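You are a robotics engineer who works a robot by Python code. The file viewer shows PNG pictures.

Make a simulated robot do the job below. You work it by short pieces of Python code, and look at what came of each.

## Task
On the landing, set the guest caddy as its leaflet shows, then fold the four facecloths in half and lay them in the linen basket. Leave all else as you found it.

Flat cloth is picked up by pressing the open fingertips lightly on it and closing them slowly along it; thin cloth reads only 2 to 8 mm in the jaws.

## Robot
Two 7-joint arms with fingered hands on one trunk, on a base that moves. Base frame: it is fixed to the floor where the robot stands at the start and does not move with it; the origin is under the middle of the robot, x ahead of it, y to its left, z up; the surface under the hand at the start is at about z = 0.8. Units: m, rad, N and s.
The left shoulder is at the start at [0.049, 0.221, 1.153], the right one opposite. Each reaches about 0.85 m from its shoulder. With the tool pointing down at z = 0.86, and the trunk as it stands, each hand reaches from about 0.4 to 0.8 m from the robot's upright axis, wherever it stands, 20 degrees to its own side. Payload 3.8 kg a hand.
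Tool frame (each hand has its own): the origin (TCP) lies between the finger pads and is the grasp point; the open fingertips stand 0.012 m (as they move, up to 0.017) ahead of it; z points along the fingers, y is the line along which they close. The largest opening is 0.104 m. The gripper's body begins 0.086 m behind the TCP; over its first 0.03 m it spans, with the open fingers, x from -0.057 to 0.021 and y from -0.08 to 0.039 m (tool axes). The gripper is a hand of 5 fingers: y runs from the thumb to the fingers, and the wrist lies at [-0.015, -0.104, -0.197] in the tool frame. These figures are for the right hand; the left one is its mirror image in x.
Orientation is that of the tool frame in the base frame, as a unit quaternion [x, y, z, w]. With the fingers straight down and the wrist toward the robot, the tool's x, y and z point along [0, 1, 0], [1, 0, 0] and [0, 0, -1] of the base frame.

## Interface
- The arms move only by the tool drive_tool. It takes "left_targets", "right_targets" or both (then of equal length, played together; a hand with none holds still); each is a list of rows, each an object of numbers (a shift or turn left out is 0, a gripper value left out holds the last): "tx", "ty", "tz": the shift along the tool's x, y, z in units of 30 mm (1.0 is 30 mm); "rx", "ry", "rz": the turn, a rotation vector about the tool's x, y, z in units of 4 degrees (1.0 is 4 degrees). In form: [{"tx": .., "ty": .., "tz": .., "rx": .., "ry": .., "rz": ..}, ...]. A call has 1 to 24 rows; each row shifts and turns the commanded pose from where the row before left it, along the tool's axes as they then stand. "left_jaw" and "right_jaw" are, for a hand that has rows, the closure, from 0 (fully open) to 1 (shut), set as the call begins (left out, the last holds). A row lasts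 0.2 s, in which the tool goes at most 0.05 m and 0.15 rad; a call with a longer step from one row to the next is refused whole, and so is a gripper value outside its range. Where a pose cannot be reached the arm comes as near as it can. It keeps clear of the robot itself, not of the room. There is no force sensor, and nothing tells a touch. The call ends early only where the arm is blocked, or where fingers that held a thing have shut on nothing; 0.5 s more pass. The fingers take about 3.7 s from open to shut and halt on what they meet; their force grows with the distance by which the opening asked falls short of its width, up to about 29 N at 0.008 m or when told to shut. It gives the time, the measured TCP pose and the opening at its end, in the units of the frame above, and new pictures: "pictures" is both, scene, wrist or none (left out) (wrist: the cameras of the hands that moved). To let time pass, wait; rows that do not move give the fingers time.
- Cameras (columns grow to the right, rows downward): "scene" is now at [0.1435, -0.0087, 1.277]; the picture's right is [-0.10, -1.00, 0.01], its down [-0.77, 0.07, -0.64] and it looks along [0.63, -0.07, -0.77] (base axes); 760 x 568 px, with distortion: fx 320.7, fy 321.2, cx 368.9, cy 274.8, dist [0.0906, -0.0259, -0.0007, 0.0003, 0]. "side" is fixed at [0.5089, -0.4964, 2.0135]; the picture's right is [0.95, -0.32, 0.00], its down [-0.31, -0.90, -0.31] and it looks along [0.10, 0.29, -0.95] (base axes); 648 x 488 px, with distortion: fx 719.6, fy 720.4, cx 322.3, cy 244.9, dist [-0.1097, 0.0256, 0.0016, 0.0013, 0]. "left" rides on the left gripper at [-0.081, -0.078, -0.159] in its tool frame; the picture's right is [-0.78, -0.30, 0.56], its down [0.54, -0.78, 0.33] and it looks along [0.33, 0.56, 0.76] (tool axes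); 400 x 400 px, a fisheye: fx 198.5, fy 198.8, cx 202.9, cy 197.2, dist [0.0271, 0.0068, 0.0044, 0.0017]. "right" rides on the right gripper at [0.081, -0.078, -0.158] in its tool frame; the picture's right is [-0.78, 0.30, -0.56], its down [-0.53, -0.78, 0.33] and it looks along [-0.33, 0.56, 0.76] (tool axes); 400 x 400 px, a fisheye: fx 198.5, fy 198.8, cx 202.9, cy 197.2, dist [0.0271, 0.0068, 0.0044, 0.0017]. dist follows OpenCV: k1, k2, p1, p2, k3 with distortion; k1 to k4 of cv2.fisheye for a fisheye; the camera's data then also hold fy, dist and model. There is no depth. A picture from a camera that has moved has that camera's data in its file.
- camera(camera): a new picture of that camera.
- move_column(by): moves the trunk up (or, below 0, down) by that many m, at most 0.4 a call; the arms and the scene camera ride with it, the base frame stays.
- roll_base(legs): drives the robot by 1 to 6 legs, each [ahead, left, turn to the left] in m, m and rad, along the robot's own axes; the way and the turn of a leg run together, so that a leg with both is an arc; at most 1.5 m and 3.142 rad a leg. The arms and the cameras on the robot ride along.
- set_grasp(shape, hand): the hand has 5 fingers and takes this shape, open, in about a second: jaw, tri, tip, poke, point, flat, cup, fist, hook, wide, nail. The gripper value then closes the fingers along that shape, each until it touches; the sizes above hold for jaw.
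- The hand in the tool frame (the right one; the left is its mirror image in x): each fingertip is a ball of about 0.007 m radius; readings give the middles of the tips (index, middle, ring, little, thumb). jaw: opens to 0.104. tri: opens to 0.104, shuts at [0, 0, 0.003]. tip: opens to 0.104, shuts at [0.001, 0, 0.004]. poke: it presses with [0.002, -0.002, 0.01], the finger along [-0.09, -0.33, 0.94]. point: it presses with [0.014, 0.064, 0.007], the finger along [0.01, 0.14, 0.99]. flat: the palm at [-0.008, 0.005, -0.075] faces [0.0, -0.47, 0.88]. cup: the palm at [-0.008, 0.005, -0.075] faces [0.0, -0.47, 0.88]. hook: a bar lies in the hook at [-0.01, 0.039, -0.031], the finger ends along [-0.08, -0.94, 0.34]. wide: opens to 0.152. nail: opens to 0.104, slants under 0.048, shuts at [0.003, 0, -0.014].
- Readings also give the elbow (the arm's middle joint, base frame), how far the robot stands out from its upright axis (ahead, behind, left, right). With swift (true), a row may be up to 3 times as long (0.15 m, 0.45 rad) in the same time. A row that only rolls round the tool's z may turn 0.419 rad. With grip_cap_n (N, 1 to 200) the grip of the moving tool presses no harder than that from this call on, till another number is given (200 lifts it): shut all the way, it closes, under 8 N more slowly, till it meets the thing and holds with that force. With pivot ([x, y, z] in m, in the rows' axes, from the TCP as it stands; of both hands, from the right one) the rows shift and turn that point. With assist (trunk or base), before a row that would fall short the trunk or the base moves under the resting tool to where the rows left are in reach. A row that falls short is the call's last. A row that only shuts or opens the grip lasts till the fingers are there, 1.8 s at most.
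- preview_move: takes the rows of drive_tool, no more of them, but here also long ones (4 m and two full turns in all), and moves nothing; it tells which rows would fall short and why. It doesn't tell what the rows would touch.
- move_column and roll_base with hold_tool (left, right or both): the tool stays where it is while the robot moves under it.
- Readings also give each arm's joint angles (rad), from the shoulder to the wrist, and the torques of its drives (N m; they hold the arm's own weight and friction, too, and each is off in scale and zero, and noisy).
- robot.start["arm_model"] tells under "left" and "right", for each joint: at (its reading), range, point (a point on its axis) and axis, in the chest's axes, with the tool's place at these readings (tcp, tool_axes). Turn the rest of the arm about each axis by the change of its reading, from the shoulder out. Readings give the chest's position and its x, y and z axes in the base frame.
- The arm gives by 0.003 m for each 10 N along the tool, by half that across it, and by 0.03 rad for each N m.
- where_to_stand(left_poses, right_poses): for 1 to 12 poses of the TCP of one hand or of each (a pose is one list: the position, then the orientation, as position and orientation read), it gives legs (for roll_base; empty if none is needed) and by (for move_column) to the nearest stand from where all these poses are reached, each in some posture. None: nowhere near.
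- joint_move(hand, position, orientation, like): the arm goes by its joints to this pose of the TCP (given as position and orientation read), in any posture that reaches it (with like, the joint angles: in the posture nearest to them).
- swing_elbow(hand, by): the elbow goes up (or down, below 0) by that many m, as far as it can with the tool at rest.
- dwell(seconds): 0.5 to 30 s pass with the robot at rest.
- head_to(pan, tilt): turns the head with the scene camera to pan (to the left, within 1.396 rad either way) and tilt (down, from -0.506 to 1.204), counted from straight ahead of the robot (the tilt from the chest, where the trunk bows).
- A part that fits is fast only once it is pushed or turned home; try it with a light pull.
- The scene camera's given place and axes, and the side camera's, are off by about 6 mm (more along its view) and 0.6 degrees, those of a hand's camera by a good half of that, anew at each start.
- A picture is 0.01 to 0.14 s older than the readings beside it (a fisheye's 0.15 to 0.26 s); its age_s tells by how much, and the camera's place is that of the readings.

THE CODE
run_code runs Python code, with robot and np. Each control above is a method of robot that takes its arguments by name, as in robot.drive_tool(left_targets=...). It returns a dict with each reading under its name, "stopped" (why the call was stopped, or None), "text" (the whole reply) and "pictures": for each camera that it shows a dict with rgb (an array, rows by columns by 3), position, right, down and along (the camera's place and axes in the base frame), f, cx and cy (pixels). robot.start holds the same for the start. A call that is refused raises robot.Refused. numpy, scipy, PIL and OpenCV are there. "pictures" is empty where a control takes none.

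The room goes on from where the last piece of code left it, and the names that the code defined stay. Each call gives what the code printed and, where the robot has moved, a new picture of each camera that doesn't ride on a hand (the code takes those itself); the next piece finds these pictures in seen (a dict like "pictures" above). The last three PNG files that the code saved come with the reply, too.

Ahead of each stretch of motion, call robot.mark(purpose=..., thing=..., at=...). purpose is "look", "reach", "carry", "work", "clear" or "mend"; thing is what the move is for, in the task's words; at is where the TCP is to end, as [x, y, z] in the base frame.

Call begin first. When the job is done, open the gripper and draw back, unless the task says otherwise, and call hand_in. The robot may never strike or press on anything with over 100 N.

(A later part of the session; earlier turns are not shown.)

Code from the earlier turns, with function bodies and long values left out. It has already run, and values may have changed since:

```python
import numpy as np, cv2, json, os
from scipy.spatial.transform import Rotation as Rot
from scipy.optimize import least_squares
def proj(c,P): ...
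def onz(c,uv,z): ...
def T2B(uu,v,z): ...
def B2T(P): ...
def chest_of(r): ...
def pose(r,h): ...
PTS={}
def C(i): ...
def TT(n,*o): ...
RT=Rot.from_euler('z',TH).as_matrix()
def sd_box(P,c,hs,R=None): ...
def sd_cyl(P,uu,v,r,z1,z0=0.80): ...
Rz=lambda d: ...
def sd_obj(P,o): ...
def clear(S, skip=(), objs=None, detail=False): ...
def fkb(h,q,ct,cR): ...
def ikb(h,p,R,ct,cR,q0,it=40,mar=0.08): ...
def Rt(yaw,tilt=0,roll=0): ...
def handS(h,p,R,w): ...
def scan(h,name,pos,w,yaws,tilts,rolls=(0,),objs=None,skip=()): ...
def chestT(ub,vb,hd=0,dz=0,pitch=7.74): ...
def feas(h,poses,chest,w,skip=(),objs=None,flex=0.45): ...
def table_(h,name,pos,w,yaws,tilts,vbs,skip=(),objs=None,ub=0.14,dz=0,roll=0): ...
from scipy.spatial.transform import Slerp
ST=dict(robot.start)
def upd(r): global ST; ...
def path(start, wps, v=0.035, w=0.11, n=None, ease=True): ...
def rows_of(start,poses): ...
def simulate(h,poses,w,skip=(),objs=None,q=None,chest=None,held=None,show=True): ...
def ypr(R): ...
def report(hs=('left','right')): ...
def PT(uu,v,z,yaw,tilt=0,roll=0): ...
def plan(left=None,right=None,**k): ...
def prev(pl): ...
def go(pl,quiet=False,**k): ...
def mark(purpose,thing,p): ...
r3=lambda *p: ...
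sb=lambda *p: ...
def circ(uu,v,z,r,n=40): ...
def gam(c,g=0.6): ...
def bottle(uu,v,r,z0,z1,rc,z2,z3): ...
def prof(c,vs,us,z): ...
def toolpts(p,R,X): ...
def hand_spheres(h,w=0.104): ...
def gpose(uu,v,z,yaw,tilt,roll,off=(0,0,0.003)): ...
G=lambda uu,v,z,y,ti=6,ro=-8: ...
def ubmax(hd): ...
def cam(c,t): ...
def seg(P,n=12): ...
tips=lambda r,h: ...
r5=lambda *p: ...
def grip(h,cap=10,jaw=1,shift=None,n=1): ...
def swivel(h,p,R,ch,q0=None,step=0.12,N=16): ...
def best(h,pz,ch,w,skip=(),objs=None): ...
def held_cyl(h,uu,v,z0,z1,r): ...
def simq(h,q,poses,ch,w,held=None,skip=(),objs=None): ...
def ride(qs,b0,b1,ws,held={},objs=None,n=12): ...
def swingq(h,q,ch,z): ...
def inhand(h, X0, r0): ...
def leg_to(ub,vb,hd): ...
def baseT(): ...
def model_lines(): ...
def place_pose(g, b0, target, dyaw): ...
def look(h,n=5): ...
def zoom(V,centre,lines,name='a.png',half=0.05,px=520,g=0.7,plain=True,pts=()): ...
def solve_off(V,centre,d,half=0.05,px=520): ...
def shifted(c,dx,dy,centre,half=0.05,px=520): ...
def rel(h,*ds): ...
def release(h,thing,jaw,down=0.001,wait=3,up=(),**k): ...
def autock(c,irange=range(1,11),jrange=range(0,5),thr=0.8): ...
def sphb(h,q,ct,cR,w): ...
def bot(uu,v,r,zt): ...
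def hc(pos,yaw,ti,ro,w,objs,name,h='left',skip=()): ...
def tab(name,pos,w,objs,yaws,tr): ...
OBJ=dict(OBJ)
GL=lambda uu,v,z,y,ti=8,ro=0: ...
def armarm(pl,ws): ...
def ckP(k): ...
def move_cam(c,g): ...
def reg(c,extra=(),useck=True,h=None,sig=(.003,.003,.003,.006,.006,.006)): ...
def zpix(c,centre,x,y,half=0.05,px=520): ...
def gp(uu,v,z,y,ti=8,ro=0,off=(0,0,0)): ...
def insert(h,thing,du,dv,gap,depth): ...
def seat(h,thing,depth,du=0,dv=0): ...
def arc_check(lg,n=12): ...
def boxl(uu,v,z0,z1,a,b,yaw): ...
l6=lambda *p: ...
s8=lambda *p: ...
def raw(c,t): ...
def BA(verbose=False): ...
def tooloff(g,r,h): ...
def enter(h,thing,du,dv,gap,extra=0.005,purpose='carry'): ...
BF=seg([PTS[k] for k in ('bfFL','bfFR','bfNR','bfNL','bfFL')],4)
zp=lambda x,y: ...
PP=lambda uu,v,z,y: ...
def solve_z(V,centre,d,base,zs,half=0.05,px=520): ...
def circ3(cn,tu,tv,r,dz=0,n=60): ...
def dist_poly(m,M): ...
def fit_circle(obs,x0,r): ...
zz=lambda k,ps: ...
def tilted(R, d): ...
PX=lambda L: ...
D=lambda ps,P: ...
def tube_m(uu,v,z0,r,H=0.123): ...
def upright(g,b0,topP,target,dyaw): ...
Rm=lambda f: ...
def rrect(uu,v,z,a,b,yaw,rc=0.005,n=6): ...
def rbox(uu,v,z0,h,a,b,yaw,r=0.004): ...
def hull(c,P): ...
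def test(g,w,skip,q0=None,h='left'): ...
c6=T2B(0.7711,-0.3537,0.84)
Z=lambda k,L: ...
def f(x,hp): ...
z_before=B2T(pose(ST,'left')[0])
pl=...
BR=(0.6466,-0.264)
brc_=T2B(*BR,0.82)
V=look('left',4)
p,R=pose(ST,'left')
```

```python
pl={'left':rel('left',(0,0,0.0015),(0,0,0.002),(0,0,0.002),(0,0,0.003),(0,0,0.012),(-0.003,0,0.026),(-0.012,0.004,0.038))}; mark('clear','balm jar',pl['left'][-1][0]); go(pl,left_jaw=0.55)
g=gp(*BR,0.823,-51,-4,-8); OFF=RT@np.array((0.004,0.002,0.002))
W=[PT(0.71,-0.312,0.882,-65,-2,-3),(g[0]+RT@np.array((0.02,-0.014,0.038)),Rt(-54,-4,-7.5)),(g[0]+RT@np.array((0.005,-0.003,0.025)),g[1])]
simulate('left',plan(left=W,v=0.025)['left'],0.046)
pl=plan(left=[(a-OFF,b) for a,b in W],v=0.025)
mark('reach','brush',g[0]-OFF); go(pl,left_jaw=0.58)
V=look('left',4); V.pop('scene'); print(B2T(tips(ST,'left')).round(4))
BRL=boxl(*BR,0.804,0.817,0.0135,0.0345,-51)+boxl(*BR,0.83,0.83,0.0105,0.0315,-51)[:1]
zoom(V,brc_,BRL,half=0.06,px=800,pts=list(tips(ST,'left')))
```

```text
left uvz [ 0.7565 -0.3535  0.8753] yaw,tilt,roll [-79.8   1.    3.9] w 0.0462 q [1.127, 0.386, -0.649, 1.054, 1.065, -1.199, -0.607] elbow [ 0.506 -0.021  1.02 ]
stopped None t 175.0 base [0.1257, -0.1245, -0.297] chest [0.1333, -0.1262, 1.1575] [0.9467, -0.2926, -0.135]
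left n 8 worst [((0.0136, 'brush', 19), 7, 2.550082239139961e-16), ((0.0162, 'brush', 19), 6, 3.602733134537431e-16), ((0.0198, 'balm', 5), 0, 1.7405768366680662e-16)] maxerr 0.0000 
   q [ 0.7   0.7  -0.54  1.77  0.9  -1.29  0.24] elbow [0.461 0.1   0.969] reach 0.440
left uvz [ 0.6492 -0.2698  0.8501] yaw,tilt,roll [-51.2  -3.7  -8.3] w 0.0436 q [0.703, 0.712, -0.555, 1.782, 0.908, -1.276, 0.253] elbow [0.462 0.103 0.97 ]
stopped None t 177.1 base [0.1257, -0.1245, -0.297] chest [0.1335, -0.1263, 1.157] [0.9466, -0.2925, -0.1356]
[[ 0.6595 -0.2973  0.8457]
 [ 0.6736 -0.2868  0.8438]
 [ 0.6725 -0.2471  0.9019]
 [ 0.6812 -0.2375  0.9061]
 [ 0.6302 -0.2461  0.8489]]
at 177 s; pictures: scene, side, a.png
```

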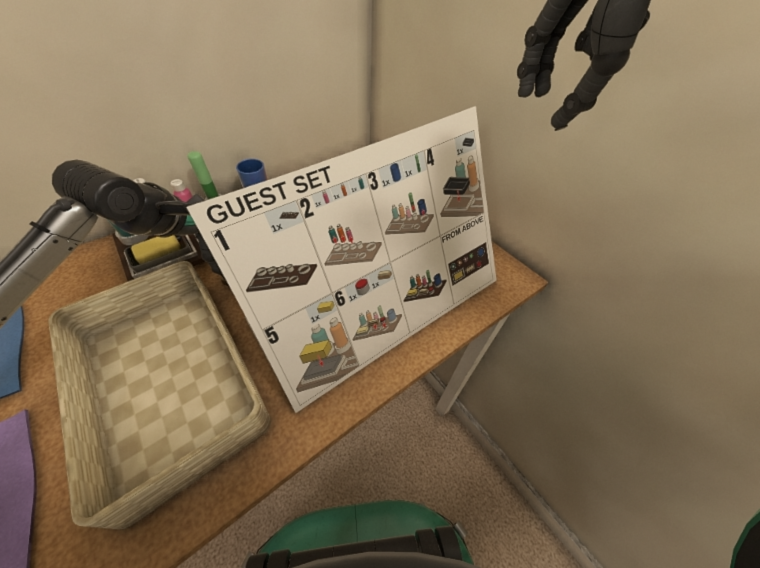

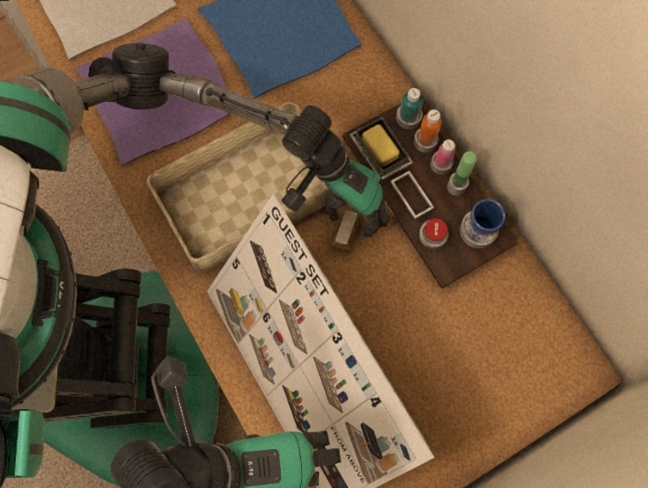

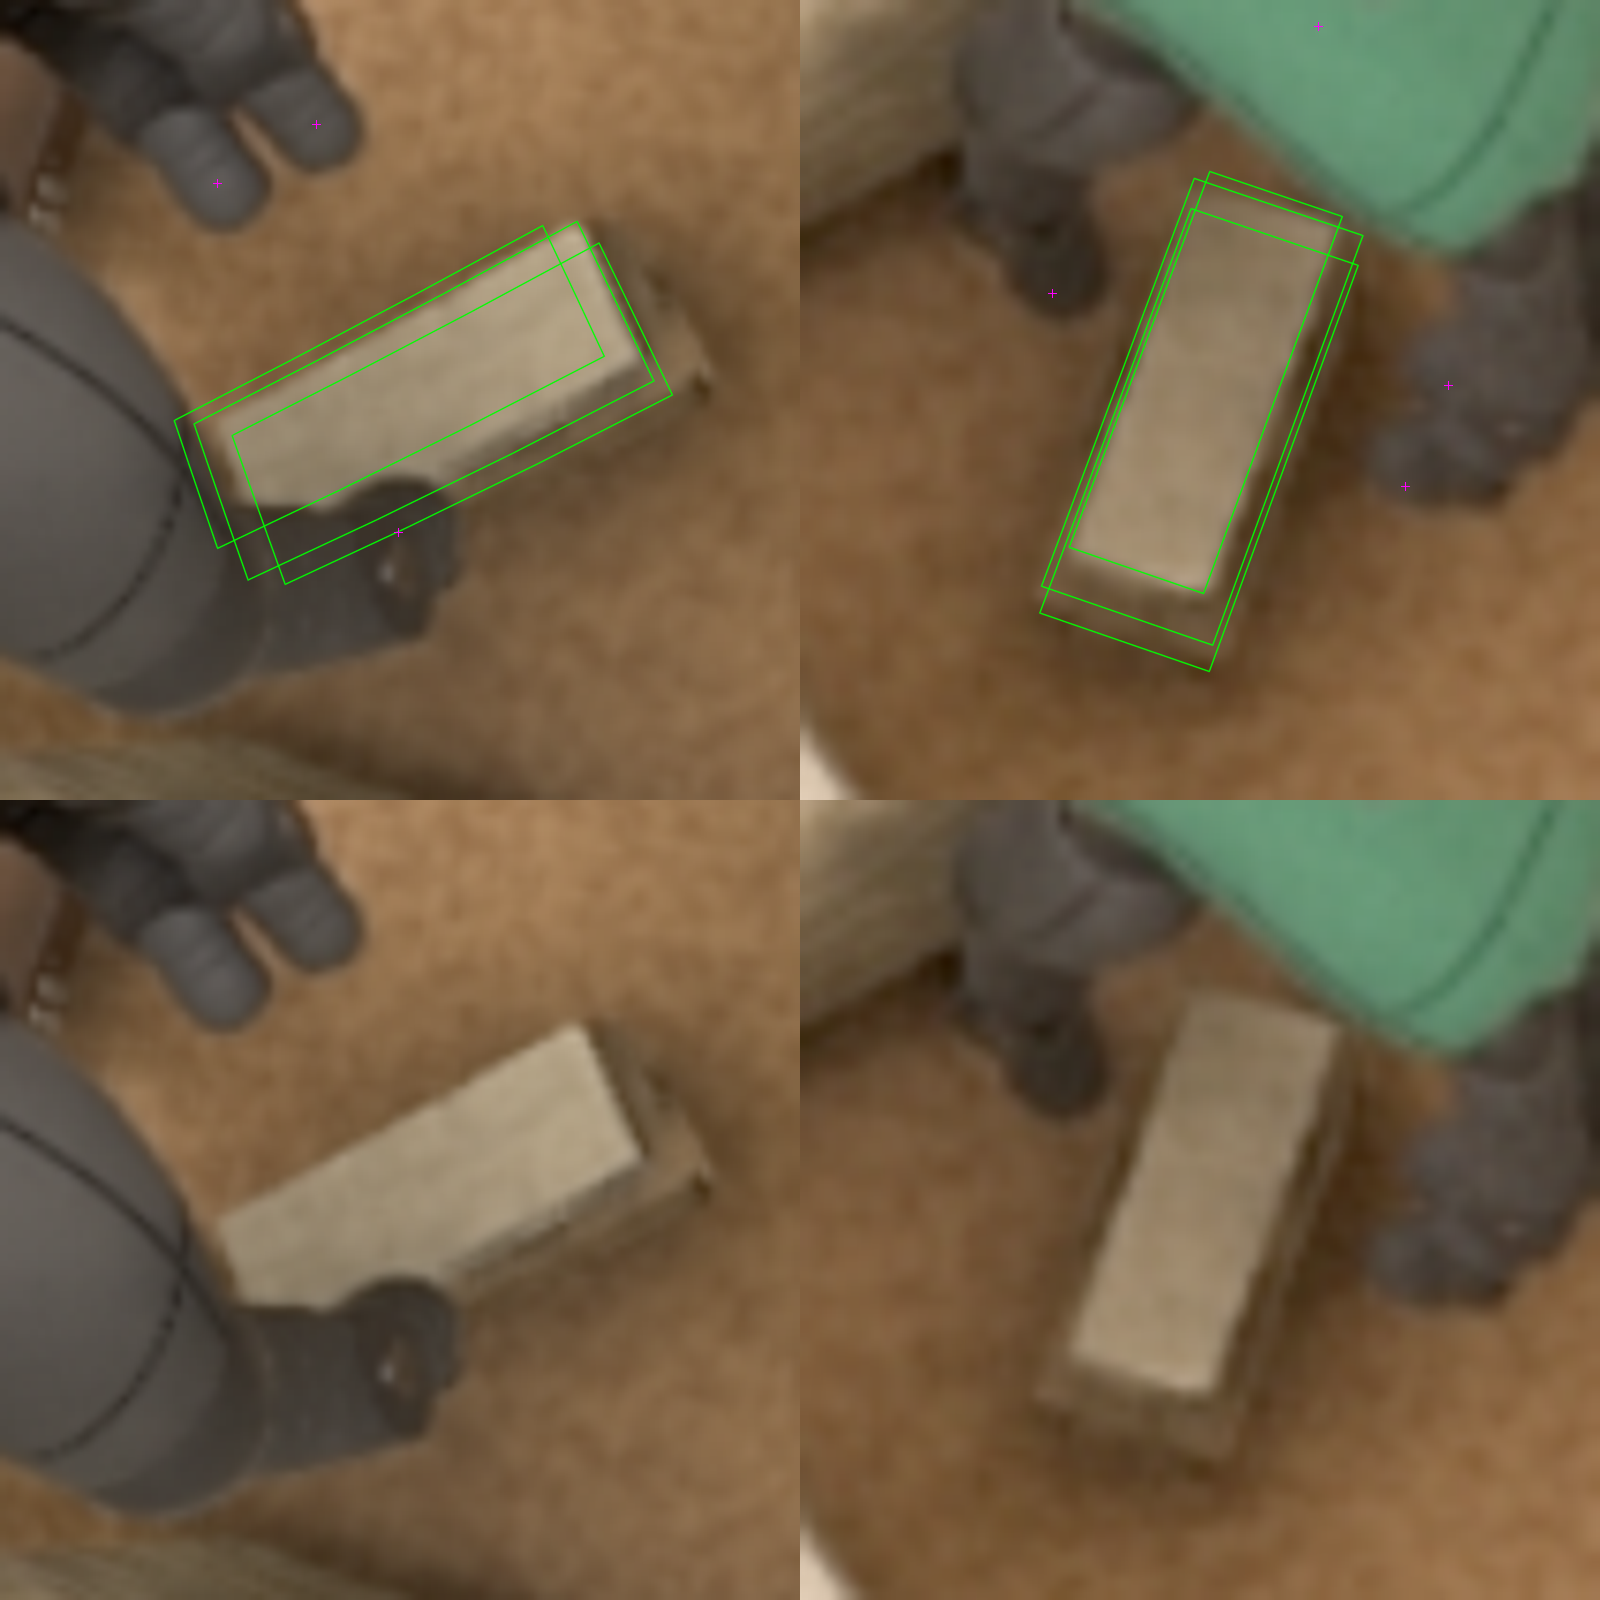

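```python
Vh=V['hand']; Z=lambda k,L:[np.array(zpix(V[k],brc_,x,y,0.06,800)) for x,y in L]
for z in (0.825,0.827,0.829):
    Q=np.array([B2T(onz(Vh,p,z)) for p in Z('hand',[(213,424),(578,219),(642,358)])]); d=Q[0]-Q[1]
    print(z,((Q[0]+Q[2])/2).round(4),np.linalg.norm(d).round(4),np.linalg.norm(Q[2]-Q[1]).round(4),np.degrees(np.arctan2(d[1],d[0])).round(1))
    if z==0.827: BRt=(Q[0]+Q[2])/2; BRy=np.degrees(np.arctan2(d[1],d[0]))-90
Q=np.array([B2T(onz(V['side'],p,0.829)) for p in Z('side',[(1190,186),(1340,226),(1210,595),(1068,555)])]); print(Q.mean(0),np.linalg.norm(Q-np.roll(Q,1,0),axis=1))
```

```text
0.825 [ 0.6427 -0.2652  0.825 ] 0.0636 0.0225 40.5
0.827 [ 0.6419 -0.2651  0.827 ] 0.063 0.0223 40.5
0.829 [ 0.641 -0.265  0.829] 0.0623 0.0221 40.5
[ 0.6456 -0.2646  0.829 ] [0.0611 0.0233 0.0614 0.0218]
at 177 s; pictures: none, as the robot has not moved
```

```python
R=Rt(BRy,-3.5,-8); g=(T2B(BRt[0]+0.0003,BRt[1],0.8205)-R@np.array((-0.0003,-0.001,0.0035)),R)
pl={'left':path(pose(ST,'left'),[(g[0]+RT@np.array((0.001,-0.0005,0.015)),R),g],n=5)}; simulate('left',[(a+OFF,b) for a,b in pl['left']],0.044,skip=('brush','table'))
mark('reach','brush',g[0]); go(pl); grip('left',cap=10)
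gBr=pose(ST,'left'); print(B2T(tips(ST,'left')).round(4))
V=look('left',3); V.pop('scene'); 
BRT=boxl(BRt[0],BRt[1],0.802,0.815,0.014,0.0345,BRy)+boxl(BRt[0],BRt[1],0.827,0.827,0.011,0.0313,BRy)[:1]
zoom(V,brc_,BRT,half=0.06,px=800,pts=list(tips(ST,'left')))
```

```text
left n 5 worst [((0.0122, 'bR', 22), 4, 3.6219352038010876e-16), ((0.0132, 'bR', 22), 3, 6.791353671692814e-16), ((0.0154, 'bR', 21), 2, 2.0879270022527488e-16)] maxerr 0.0000 
   q [ 0.64  0.72 -0.56  1.79  0.87 -1.22  0.28] elbow [0.453 0.111 0.964] reach 0.436
left uvz [ 0.644  -0.2656  0.8236] yaw,tilt,roll [-49.3  -3.9  -8. ] w 0.0436 q [0.642, 0.717, -0.565, 1.789, 0.855, -1.223, 0.288] elbow [0.452 0.11  0.963]
stopped None t 178.5 base [0.1257, -0.1245, -0.297] chest [0.1334, -0.1264, 1.157] [0.9466, -0.2925, -0.1356]
left uvz [ 0.6435 -0.2654  0.8248] yaw,tilt,roll [-49.3  -3.7  -8.1] w 0.0215 q [0.642, 0.719, -0.564, 1.791, 0.857, -1.223, 0.29] elbow [0.452 0.11  0.963]
stopped None t 180.3 base [0.1257, -0.1245, -0.297] chest [0.1331, -0.1263, 1.157] [0.9467, -0.2925, -0.1352]
[[-0.0093, 0.0139, 0.0039], [0.0074, 0.0173, 0.003], [0.0248, -0.0069, -0.0593], [0.0357, -0.0078, -0.0645], [-0.0005, -0.0194, 0.0028]]
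[[ 0.6449 -0.2821  0.8214]
 [ 0.6598 -0.2739  0.8197]
 [ 0.6664 -0.2416  0.8804]
 [ 0.6748 -0.2336  0.884 ]
 [ 0.6302 -0.251   0.8233]]
at 180 s; pictures: scene, side, a.png
```

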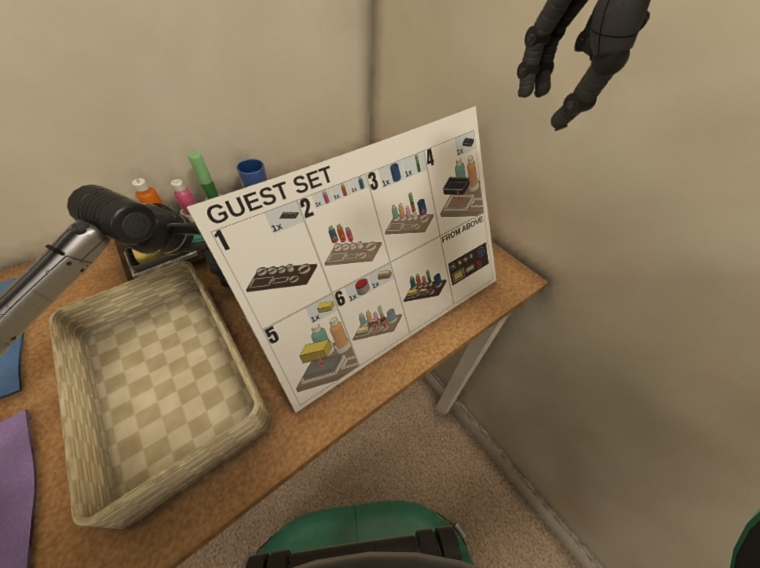

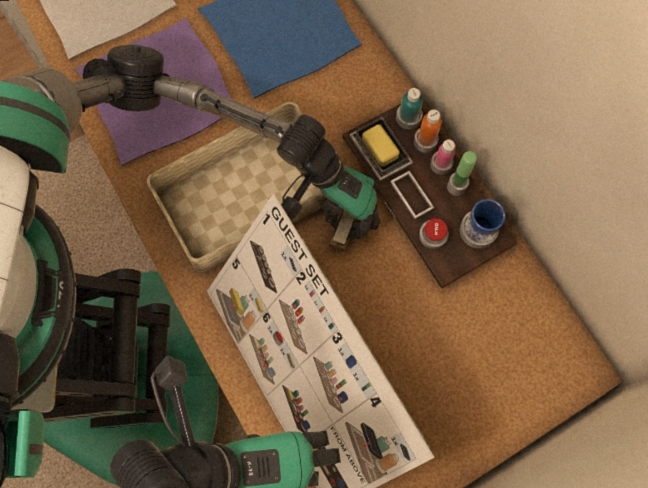

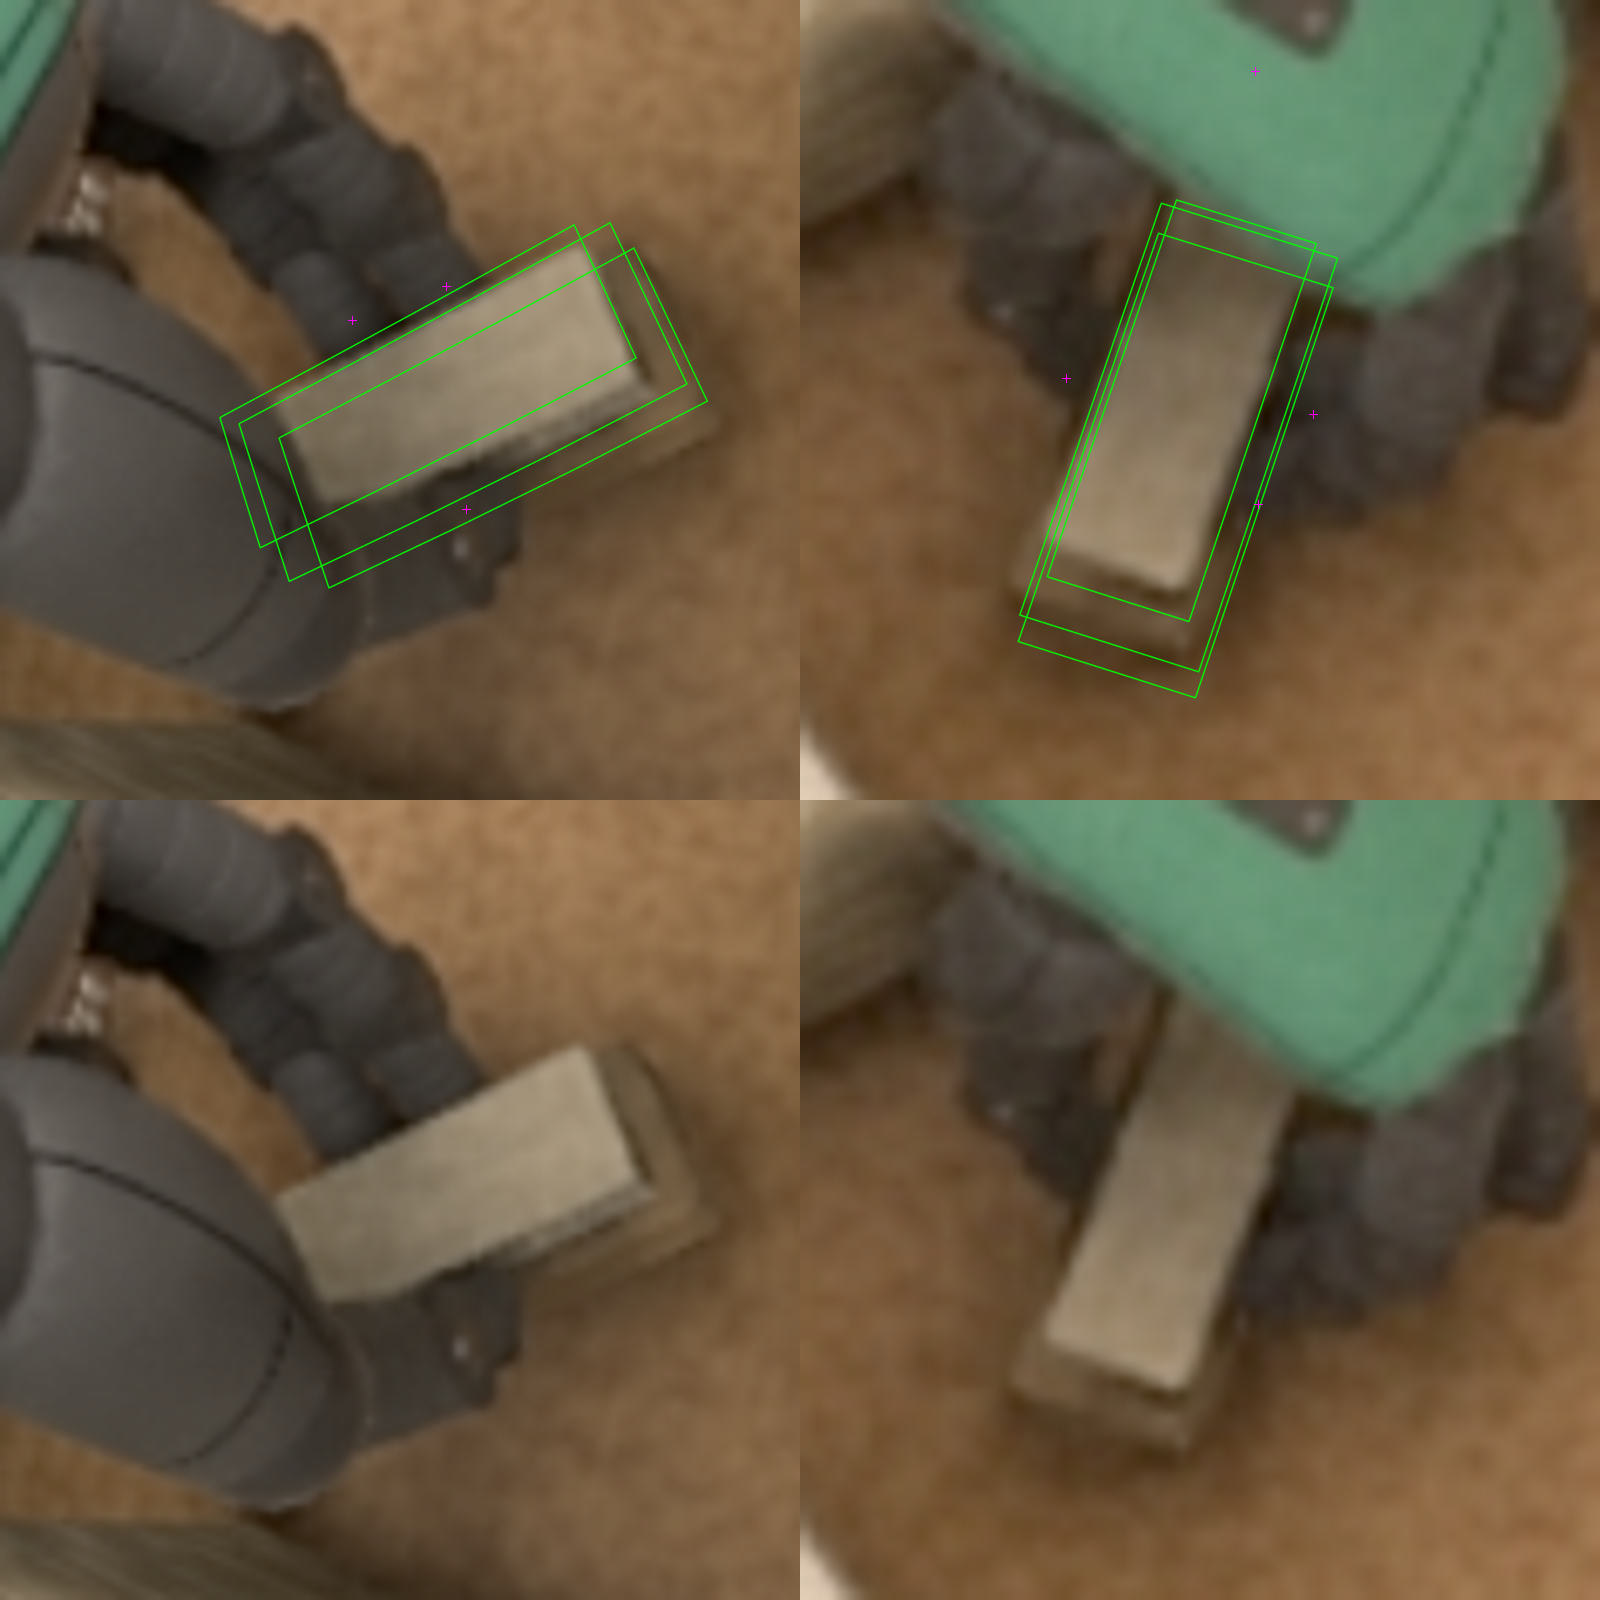

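```python
Vh=V['hand']; Q=np.array([B2T(onz(Vh,p,0.827)) for p in Z('hand',[(280,392),(583,242),(637,378)])]); d=Q[0]-Q[1]; d/=np.linalg.norm(d)
BRt2=(Q[1]+Q[2])/2+d*0.0313; BRy2=np.degrees(np.arctan2(d[1],d[0]))-90; print(BRt2,BRy2)
bBr=T2B(BRt2[0],BRt2[1],0.802); BRT=[rrect(BRt2[0],BRt2[1],z,0.014,0.0345,BRy2,0.003) for z in (0.802,0.814)]+[rrect(BRt2[0],BRt2[1],0.827,0.011,0.0313,BRy2,0.0005)]
BFc=B2T(np.mean([PTS[k] for k in ('bfFL','bfFR','bfNR','bfNL')],0)); print(BFc)
gH=place_pose(gBr,bBr,(BFc[0]-0.002,BFc[1]-0.001,0.8255-0.002+0.007),-1-BRy2); print(B2T(gH[0]),ypr(gH[1]))
p,R=pose(ST,'left'); Rm=lambda f:Slerp([0,1],Rot.from_matrix([R,gH[1]]))(f).as_matrix()
held=np.array([[*(R.T@(T2B(*(BRt2+d*k))+np.array((0,0,-0.013))-p)),0.017] for k in (-0.024,0,0.024)])
W=[(p+RT@np.array((0.007,-0.004,0.014)),R),(T2B(0.685,-0.277,0.864),Rm(0.2)),(T2B(0.745,-0.276,0.87),Rm(0.75)),(gH[0]+RT@np.array((-0.004,0,0.008)),Rm(0.98)),gH]
pl=plan(left=W,v=0.025,w=0.11); simulate('left',[(a+OFF,b) for a,b in pl['left'][1:]],0.022,skip=('brush','table'),held=held); prev(pl)
mark('carry','brush',gH[0]); go(pl); print(ST['left_fingertips'])
V=look('left',5); bfc=T2B(BFc[0],BFc[1],0.835)
zoom(V,bfc,[np.array(inhand('left',x,gBr)) for x in BRT]+[BF],half=0.06,px=620,g=0.6)
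```

```text
[ 0.6411 -0.2636  0.827 ] -51.759995144626586
[ 0.7797 -0.2719  0.8251]
[ 0.7806 -0.2722  0.8533] [ 1.4 -3.7 -8.1]
left n 11 worst [((0.0095, 'caddy', 58), 10, 3.549927634004423e-16), ((0.0161, 'caddy', 58), 9, 2.298281360467454e-16), ((0.0221, 'caddy', 58), 8, 4.786147084067725e-16)] maxerr 0.0000 
   q [ 0.94  0.47 -0.59  1.36  0.36 -1.41  0.98] elbow [0.486 0.018 0.983] reach 0.520
every row is in reach
left uvz [ 0.7807 -0.2725  0.8527] yaw,tilt,roll [ 1.2 -3.8 -8.1] w 0.0182 q [0.922, 0.459, -0.579, 1.374, 0.347, -1.417, 0.977] elbow [0.484 0.017 0.979]
stopped None t 183.1 base [0.1257, -0.1245, -0.297] chest [0.1335, -0.1263, 1.157] [0.9466, -0.2925, -0.1357]
[[-0.0093, 0.0139, 0.0039], [0.0089, 0.0161, 0.0033], [0.0253, -0.0045, -0.0658], [0.0378, -0.0052, -0.07], [0.0001, -0.018, 0.003]]
at 183 s; pictures: scene, side, a.png
```

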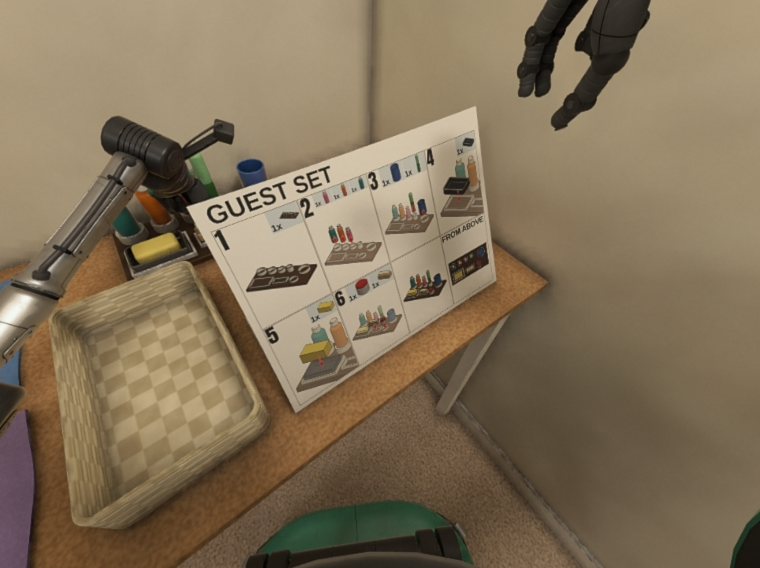

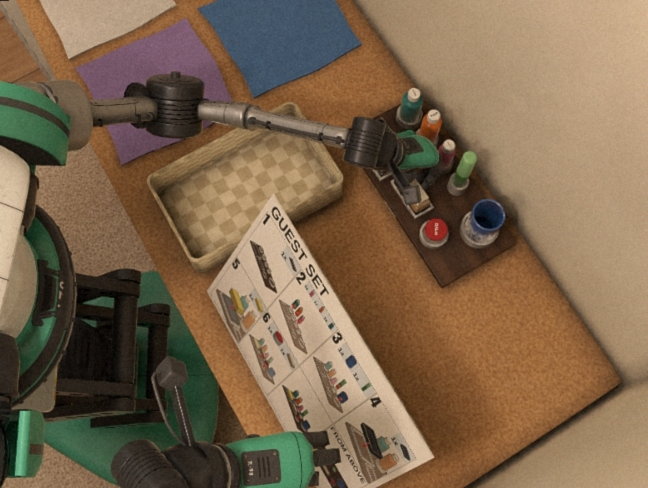

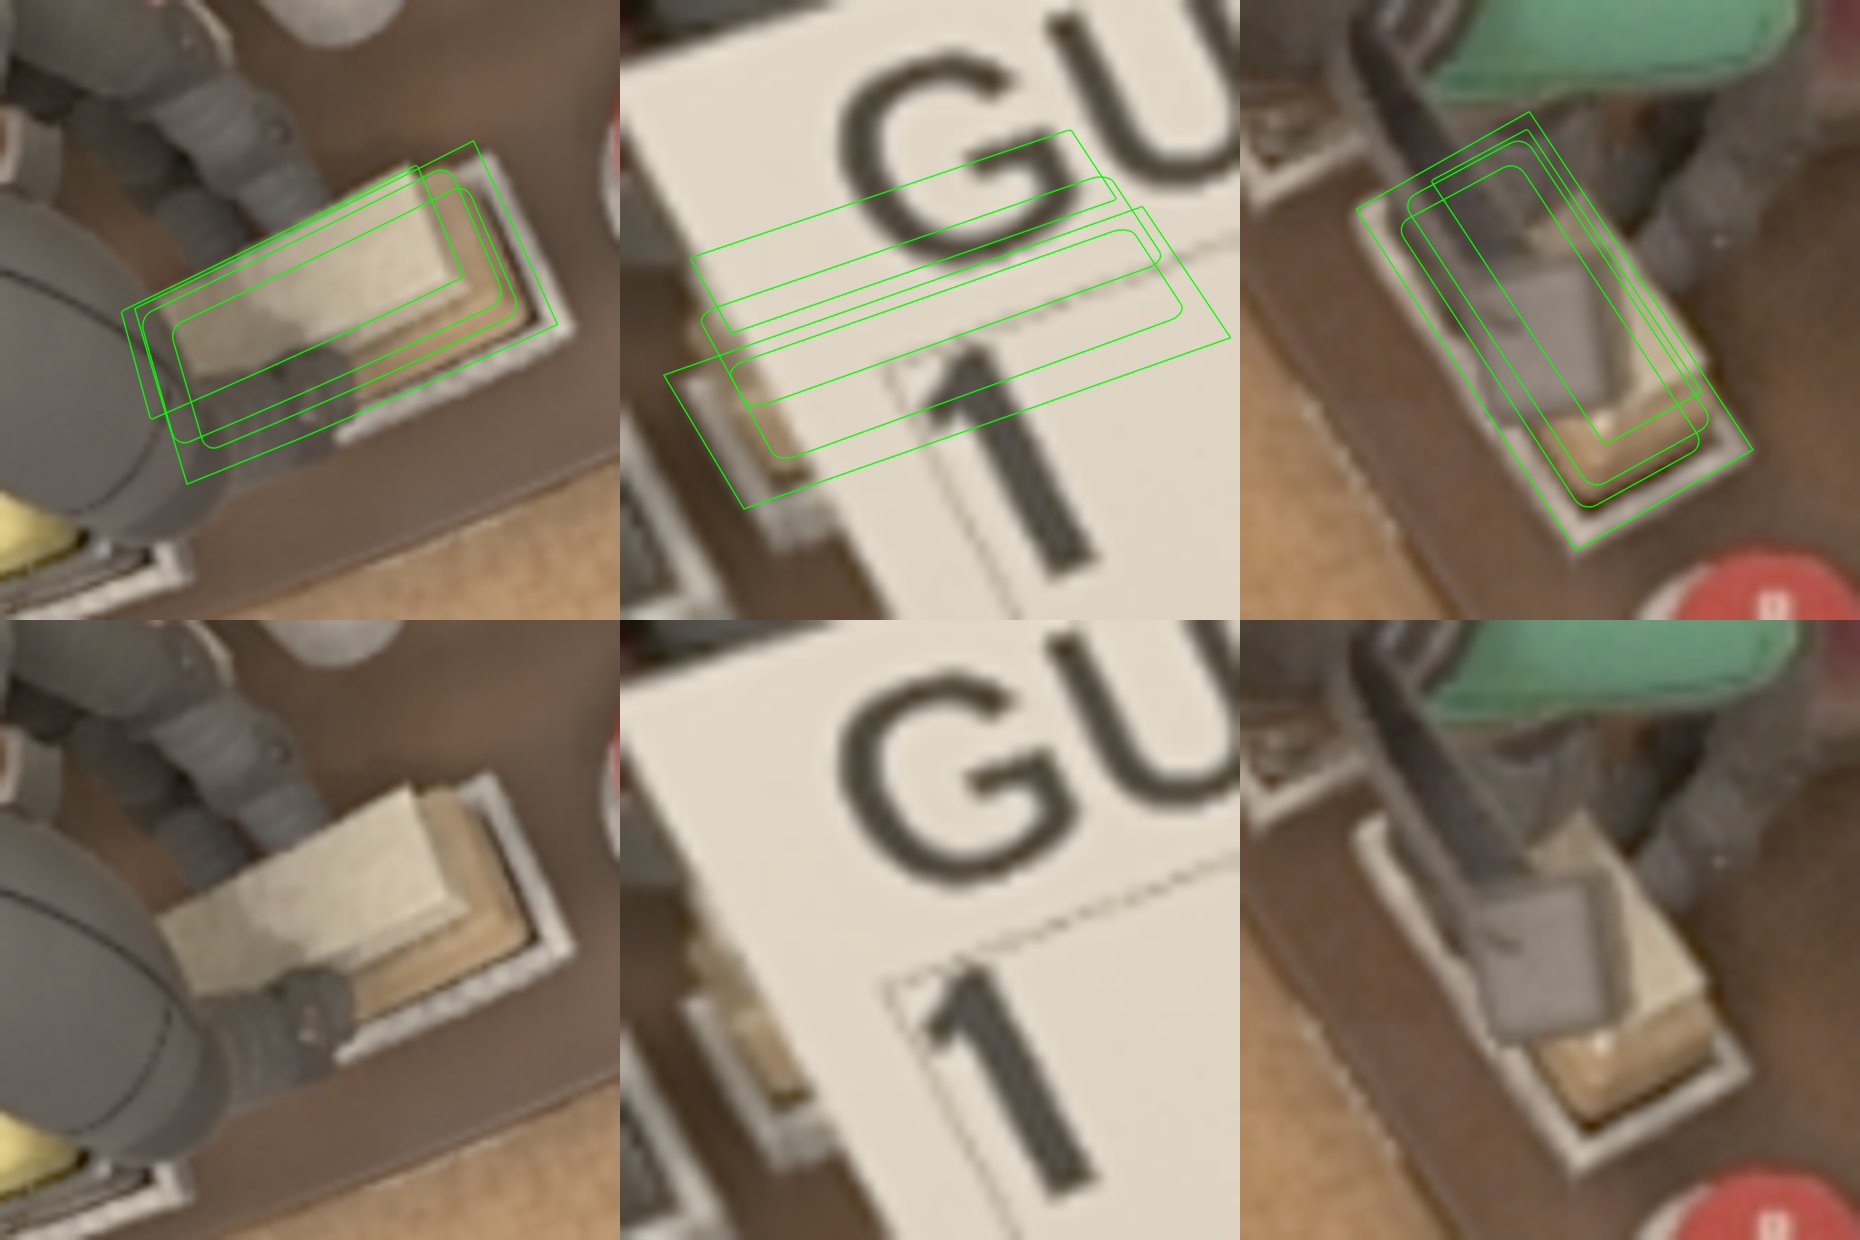

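```python
V=look('left',8)
zoom({k:V[k] for k in ('hand','side')},bfc,[],half=0.055,px=950,g=0.6,plain=False)
zoom({k:V[k] for k in ('scene',)},T2B(BFc[0],BFc[1]+0.035,0.835),[],half=0.035,px=700,g=0.6,plain=False,name='b.png')
```

```text
at 183 s; pictures: a.png, b.png
```

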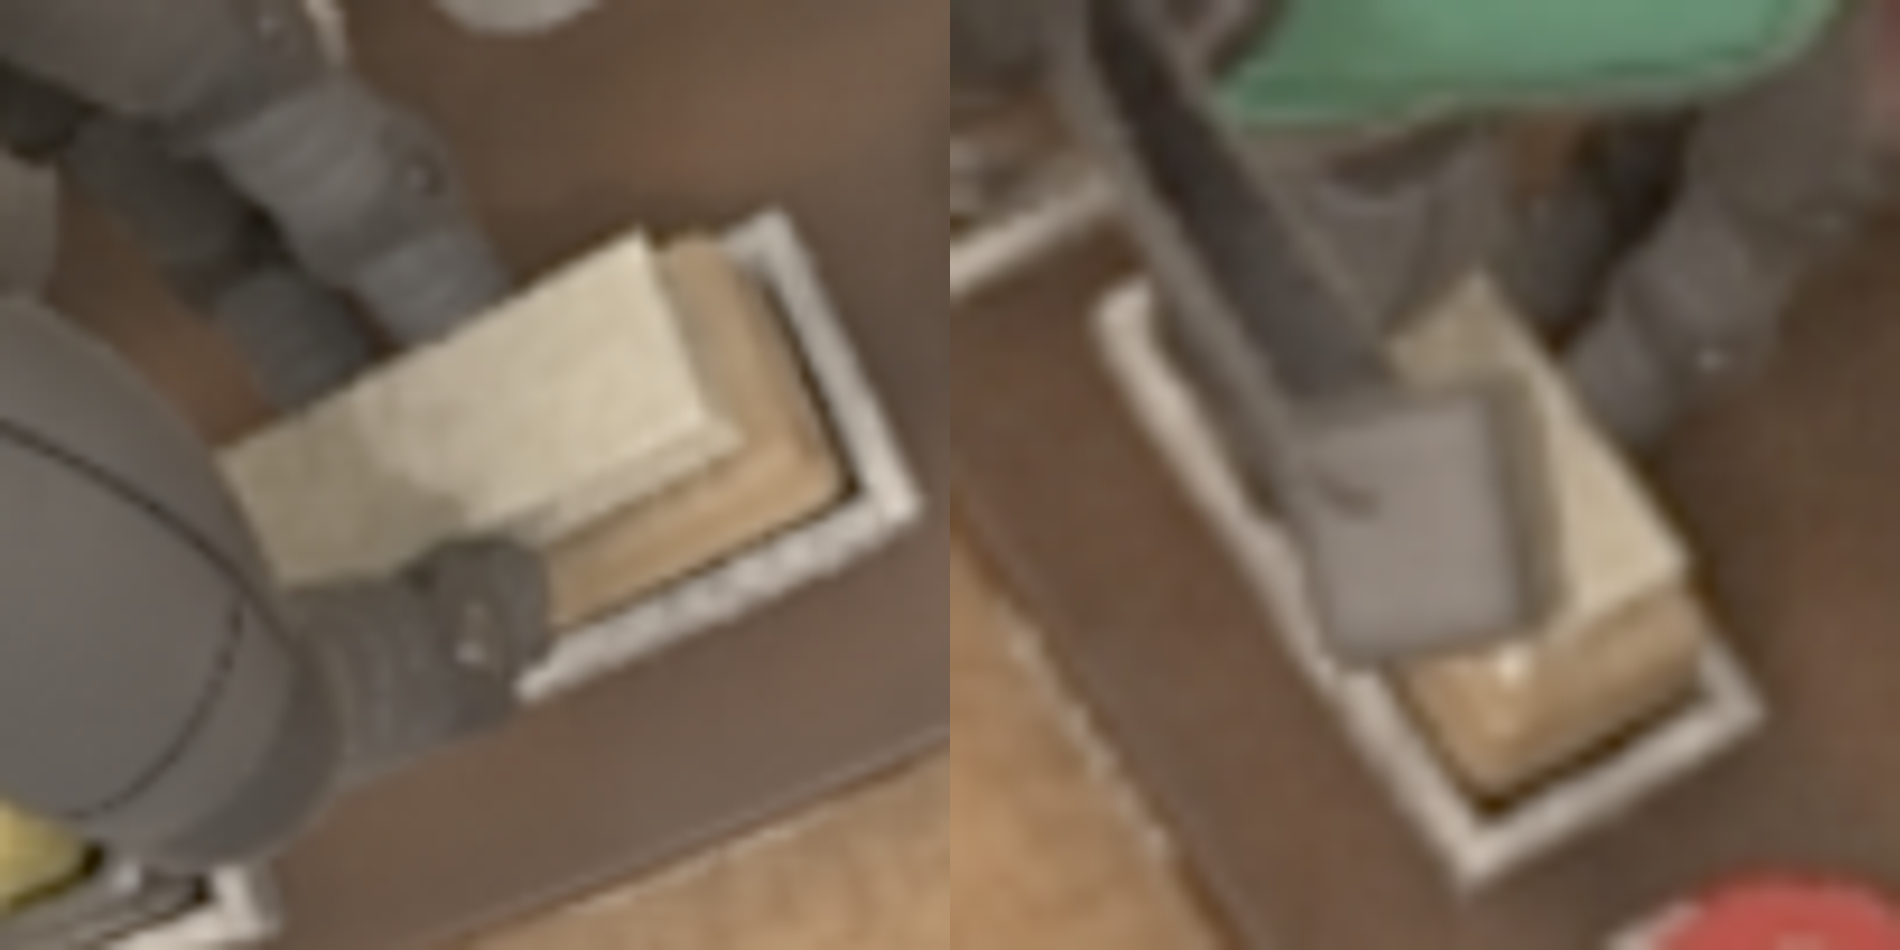

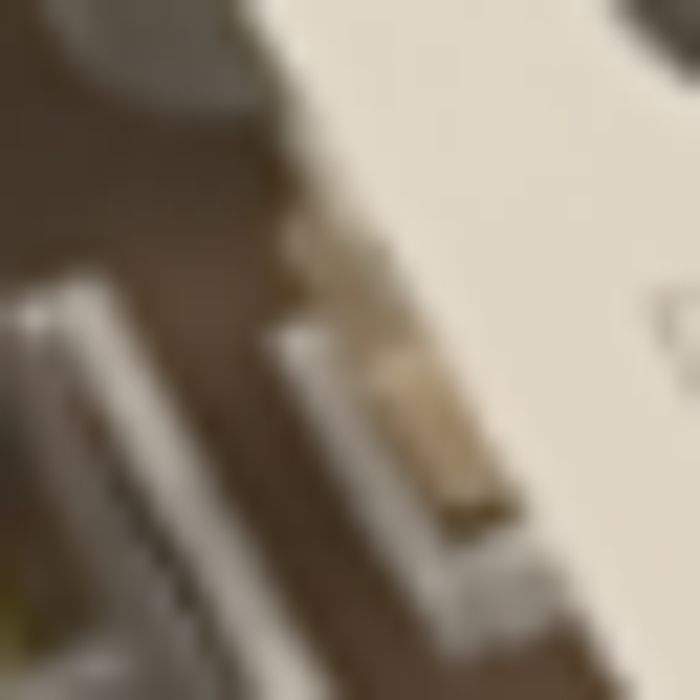

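```python
Z=lambda k,L:[np.array(zpix(V[k],bfc,x,y,0.055,950)) for x,y in L]
Zs=lambda L:[np.array(zpix(V['scene'],T2B(BFc[0],BFc[1]+0.035,0.835),x,y,0.035,700)) for x,y in L]
OB={'hand':dict(fi=Z('hand',[(570,632),(700,570),(840,505),(790,300),(830,400),(858,470)]),fo=Z('hand',[(740,224),(790,225),(850,365),(900,490)]),tp=Z('hand',[(620,240),(430,340),(235,447),(645,245),(700,400),(690,428),(500,512),(228,480),(270,565)]),
        h=Z('hand',[(770,295),(805,395),(836,470),(815,505),(700,560),(565,622),(695,236)])),
    'side':dict(fi=Z('side',[(1385,690),(1430,760),(1465,808),(1505,812),(1600,757),(1700,702),(1155,322),(1190,385),(1255,495)]),fo=Z('side',[(1110,302),(1755,695),(1720,642)]),tp=Z('side',[(1675,545),(1580,415),(1490,285),(1460,285),(1400,330),(1660,585),(1570,635)]),
        h=Z('side',[(1405,690),(1450,760),(1510,785),(1600,730),(1685,678)])),
    'scene':dict(fi=Zs([(465,552),(520,527),(375,430),(425,520)]),fo=Zs([(285,365),(350,480),(295,325)]),h=Zs([(465,503),(500,492),(283,235)]))}
def f(x,hp):
    du,dv,dz,dy,tu,tv,fa,fb,fy,a,b=x[:11]; sh=x[11:17].reshape(3,2); o=[]
    Fi=rrect(BFc[0],BFc[1],0.8255,fa,fb,fy,0.0003); Fo=rrect(BFc[0],BFc[1],0.8255,fa+0.004,fb+0.004,fy,0.0003)
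    Rr=Rot.from_euler('yx',[tu,-tv],degrees=True).as_matrix(); c0=np.array((BFc[0]+du,BFc[1]+dv,0.8255+dz))
    W=lambda P:((P@RT)@Rr.T+c0)@RT.T
    B=W(rbox(0,0,0,0.013,a,b,fy+dy,0.002)); T=W(rrect(0,0,0.025,0.011,0.0313,fy+dy,0.0003))
    for i,(k,d) in enumerate(OB.items()):
        c=V[k]; M={'fi':proj(c,Fi),'fo':proj(c,Fo),'tp':proj(c,T),'h':hull(c,np.vstack([B,T]))}
        for a_,ps in d.items(): o+=[dist_poly(p-sh[i],M[a_])/0.4 for p in ps]
    return np.r_[o,sh.ravel()/6,(a-0.014)/0.0007,(b-0.0345)/0.0007,(dz-hp[0])/hp[1],tu/5,tv/5]
for hp in ((0.006,0.004),(0.007,0.0003)):
    s=least_squares(f,[0,0,0.006,0,0,0,0.0165,0.037,-1,0.014,0.0345]+[0]*6,x_scale=[1e-3]*3+[1,1,1,1e-3,1e-3,1,1e-3,1e-3]+[1]*6,args=(hp,)); print(s.x.round(4)[:11],np.sqrt((s.fun**2).mean()))
```

```text
[-0.0029 -0.0014  0.0011 -5.0693 15.7848  6.7962  0.0164  0.0355 -1.3357  0.0139  0.0343] 1.9855258243619798
[-0.0056 -0.0032  0.0065 -5.0636 16.8888  8.5951  0.0165  0.0352 -1.8894  0.0132  0.0337] 2.0891890706656557
at 183 s; pictures: none, as the robot has not moved
```

```python
def model(x):
    du,dv,dz,dy,tu,tv,fa,fb,fy,a,b=x[:11]
    Fi=rrect(BFc[0],BFc[1],0.8255,fa,fb,fy,0.0003); Fo=rrect(BFc[0],BFc[1],0.8255,fa+0.004,fb+0.004,fy,0.0003)
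    Rr=Rot.from_euler('yx',[tu,-tv],degrees=True).as_matrix(); c0=np.array((BFc[0]+du,BFc[1]+dv,0.8255+dz))
    W=lambda P:((P@RT)@Rr.T+c0)@RT.T
    return [Fi,Fo,W(rrect(0,0,0.001,a,b,fy+dy,0.003)),W(rrect(0,0,0.012,a,b,fy+dy,0.003)),W(rrect(0,0,0.025,0.011,0.0313,fy+dy,0.0003))]
s=least_squares(f,[0,0,0.006,0,0,0,0.0165,0.037,-1,0.014,0.0345]+[0]*6,x_scale=[1e-3]*3+[1,1,1,1e-3,1e-3,1,1e-3,1e-3]+[1]*6,args=((0.006,0.004),),loss='soft_l1'); print(s.x.round(4)); print(s.fun.round(1))
VS={}
for i,k in enumerate(OB): d=dict(V[k]); d['cx']+=s.x[11+2*i]; d['cy']+=s.x[12+2*i]; VS[k]=d
zoom(VS,bfc,model(s.x),half=0.055,px=640,g=0.6,plain=False)
```

```text
[-0.003   0.      0.005  -0.4929  8.7106  4.5222  0.0164  0.0362 -1.3997  0.0151  0.0359  2.7874  0.7287  0.2314 -0.2795  0.2728  0.8204]
[-0.5  0.5  0.7 -1.3 -0.5  0.   0.3 -0.3  0.2  1.3 -0.3 -0.8  0.1  0.7  0.2 -2.6 -0.2  7.1 13.5  0.2 -0.5  0.5  0.1  0.1 -0.   0.1 -0.3 -0.4  0.1  0.1  0.5
  0.5  0.3  0.1 -0.8 -0.7 -0.2 -0.2 -1.  -0.3 -0.3  3.8 12.1 -0.1 -1.3  0.1  0.4  1.5 -0.3 -0.1 -0.3  0.2 -0.1  0.1 -0.1  0.3  0.  -0.2  0.2  0.2  0.5  0.1
  0.  -0.   0.   0.1  1.6  2.  -0.3  1.7  0.9]
at 183 s; pictures: a.png
```

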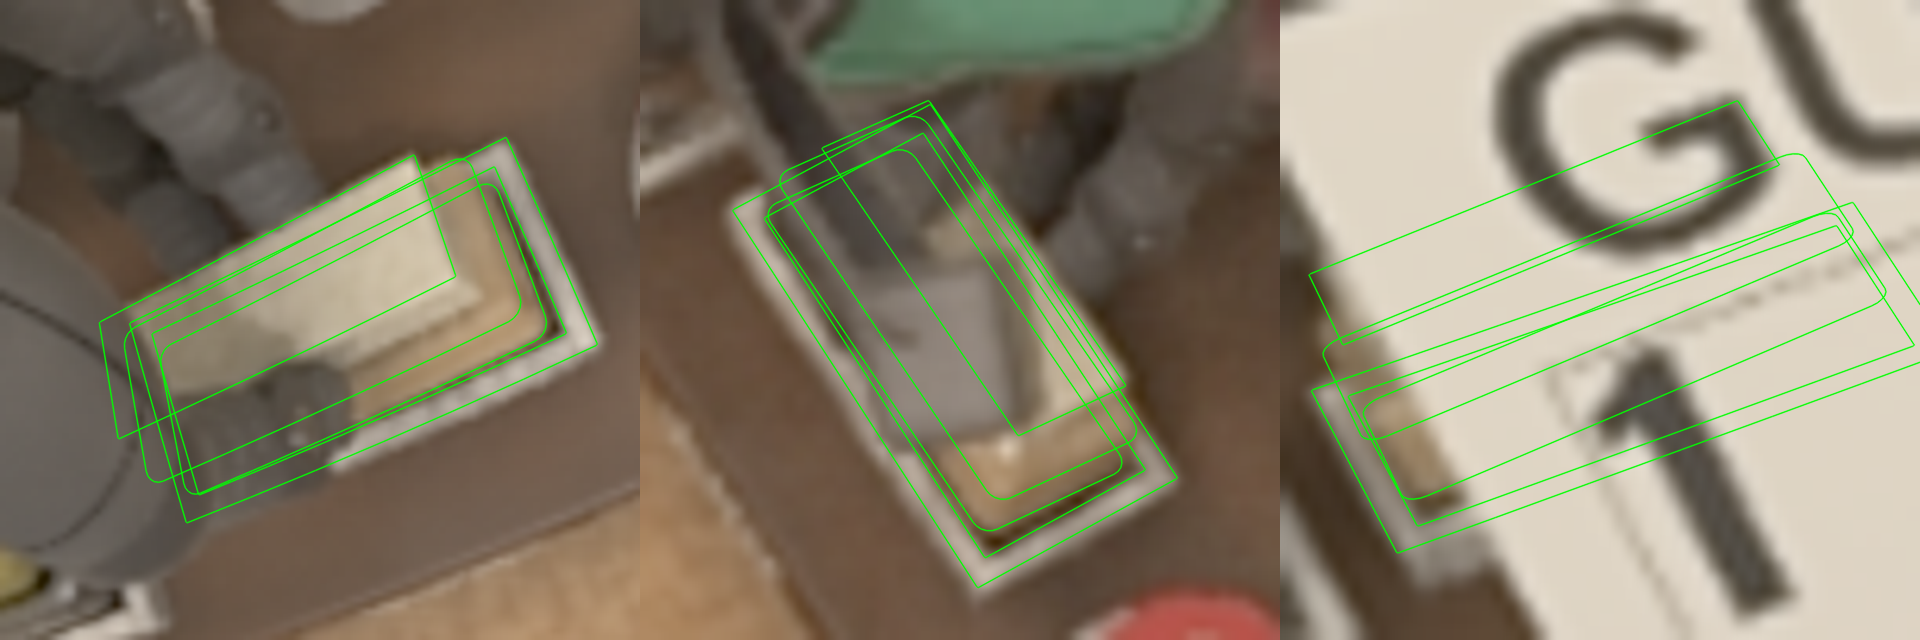

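```python
OB['hand']['tp']=Z('hand',[(620,240),(430,340),(235,447),(645,245),(700,400),(690,428),(500,512)])
OB['side']['tp']=Z('side',[(1675,545),(1580,415),(1490,285),(1660,585),(1570,635)])
def f(x,hp):
    du,dv,dz,dy,tu,tv,fa,fb,fy,a,b=x[:11]; sh=x[11:17].reshape(3,2); o=[]
    Fi=rrect(BFc[0],BFc[1],0.8255,fa,fb,fy,0.0003); Fo=rrect(BFc[0],BFc[1],0.8255,fa+0.004,fb+0.004,fy,0.0003)
    Rr=Rot.from_euler('yx',[tu,-tv],degrees=True).as_matrix(); c0=np.array((BFc[0]+du,BFc[1]+dv,0.8255+dz))
    W=lambda P:((P@RT)@Rr.T+c0)@RT.T
    B=W(rbox(0,0,0,0.013,a,b,fy+dy,0.002)); T=W(rrect(0,0,x[17],0.011,0.031,fy+dy,0.0003))
    for i,(k,d) in enumerate(OB.items()):
        c=V[k]; M={'fi':proj(c,Fi),'fo':proj(c,Fo),'tp':proj(c,T),'h':hull(c,np.vstack([B,T]))}
        for a_,ps in d.items(): o+=[dist_poly(p-sh[i],M[a_])/0.4 for p in ps]
    return np.r_[o,sh.ravel()/6,(a-0.014)/0.0007,(b-0.0345)/0.0007,(dz-hp[0])/hp[1],tu/8,tv/8,(x[17]-0.026)/0.001]
s=least_squares(f,[0,0,0.006,0,0,0,0.0165,0.037,-1,0.014,0.0345]+[0]*6+[0.026],x_scale=[1e-3]*3+[1,1,1,1e-3,1e-3,1,1e-3,1e-3]+[1]*6+[1e-3],args=((0.006,0.004),),loss='soft_l1'); print(s.x.round(4),np.sqrt((s.fun**2).mean()))
print(np.sqrt(np.diag(np.linalg.inv(s.jac.T@s.jac)))[:11].round(4))
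```

```text
[-0.0027 -0.0001  0.005  -0.3949  6.199   3.8653  0.0164  0.0361 -1.3891  0.015   0.0355  2.8318  0.7163  0.2404 -0.2534  0.2205  0.8185  0.0262] 0.5738538083398331
[0.0008 0.0006 0.0012 0.879  1.647  1.1392 0.0002 0.0003 0.5331 0.0003 0.0005]
at 183 s; pictures: none, as the robot has not moved
```

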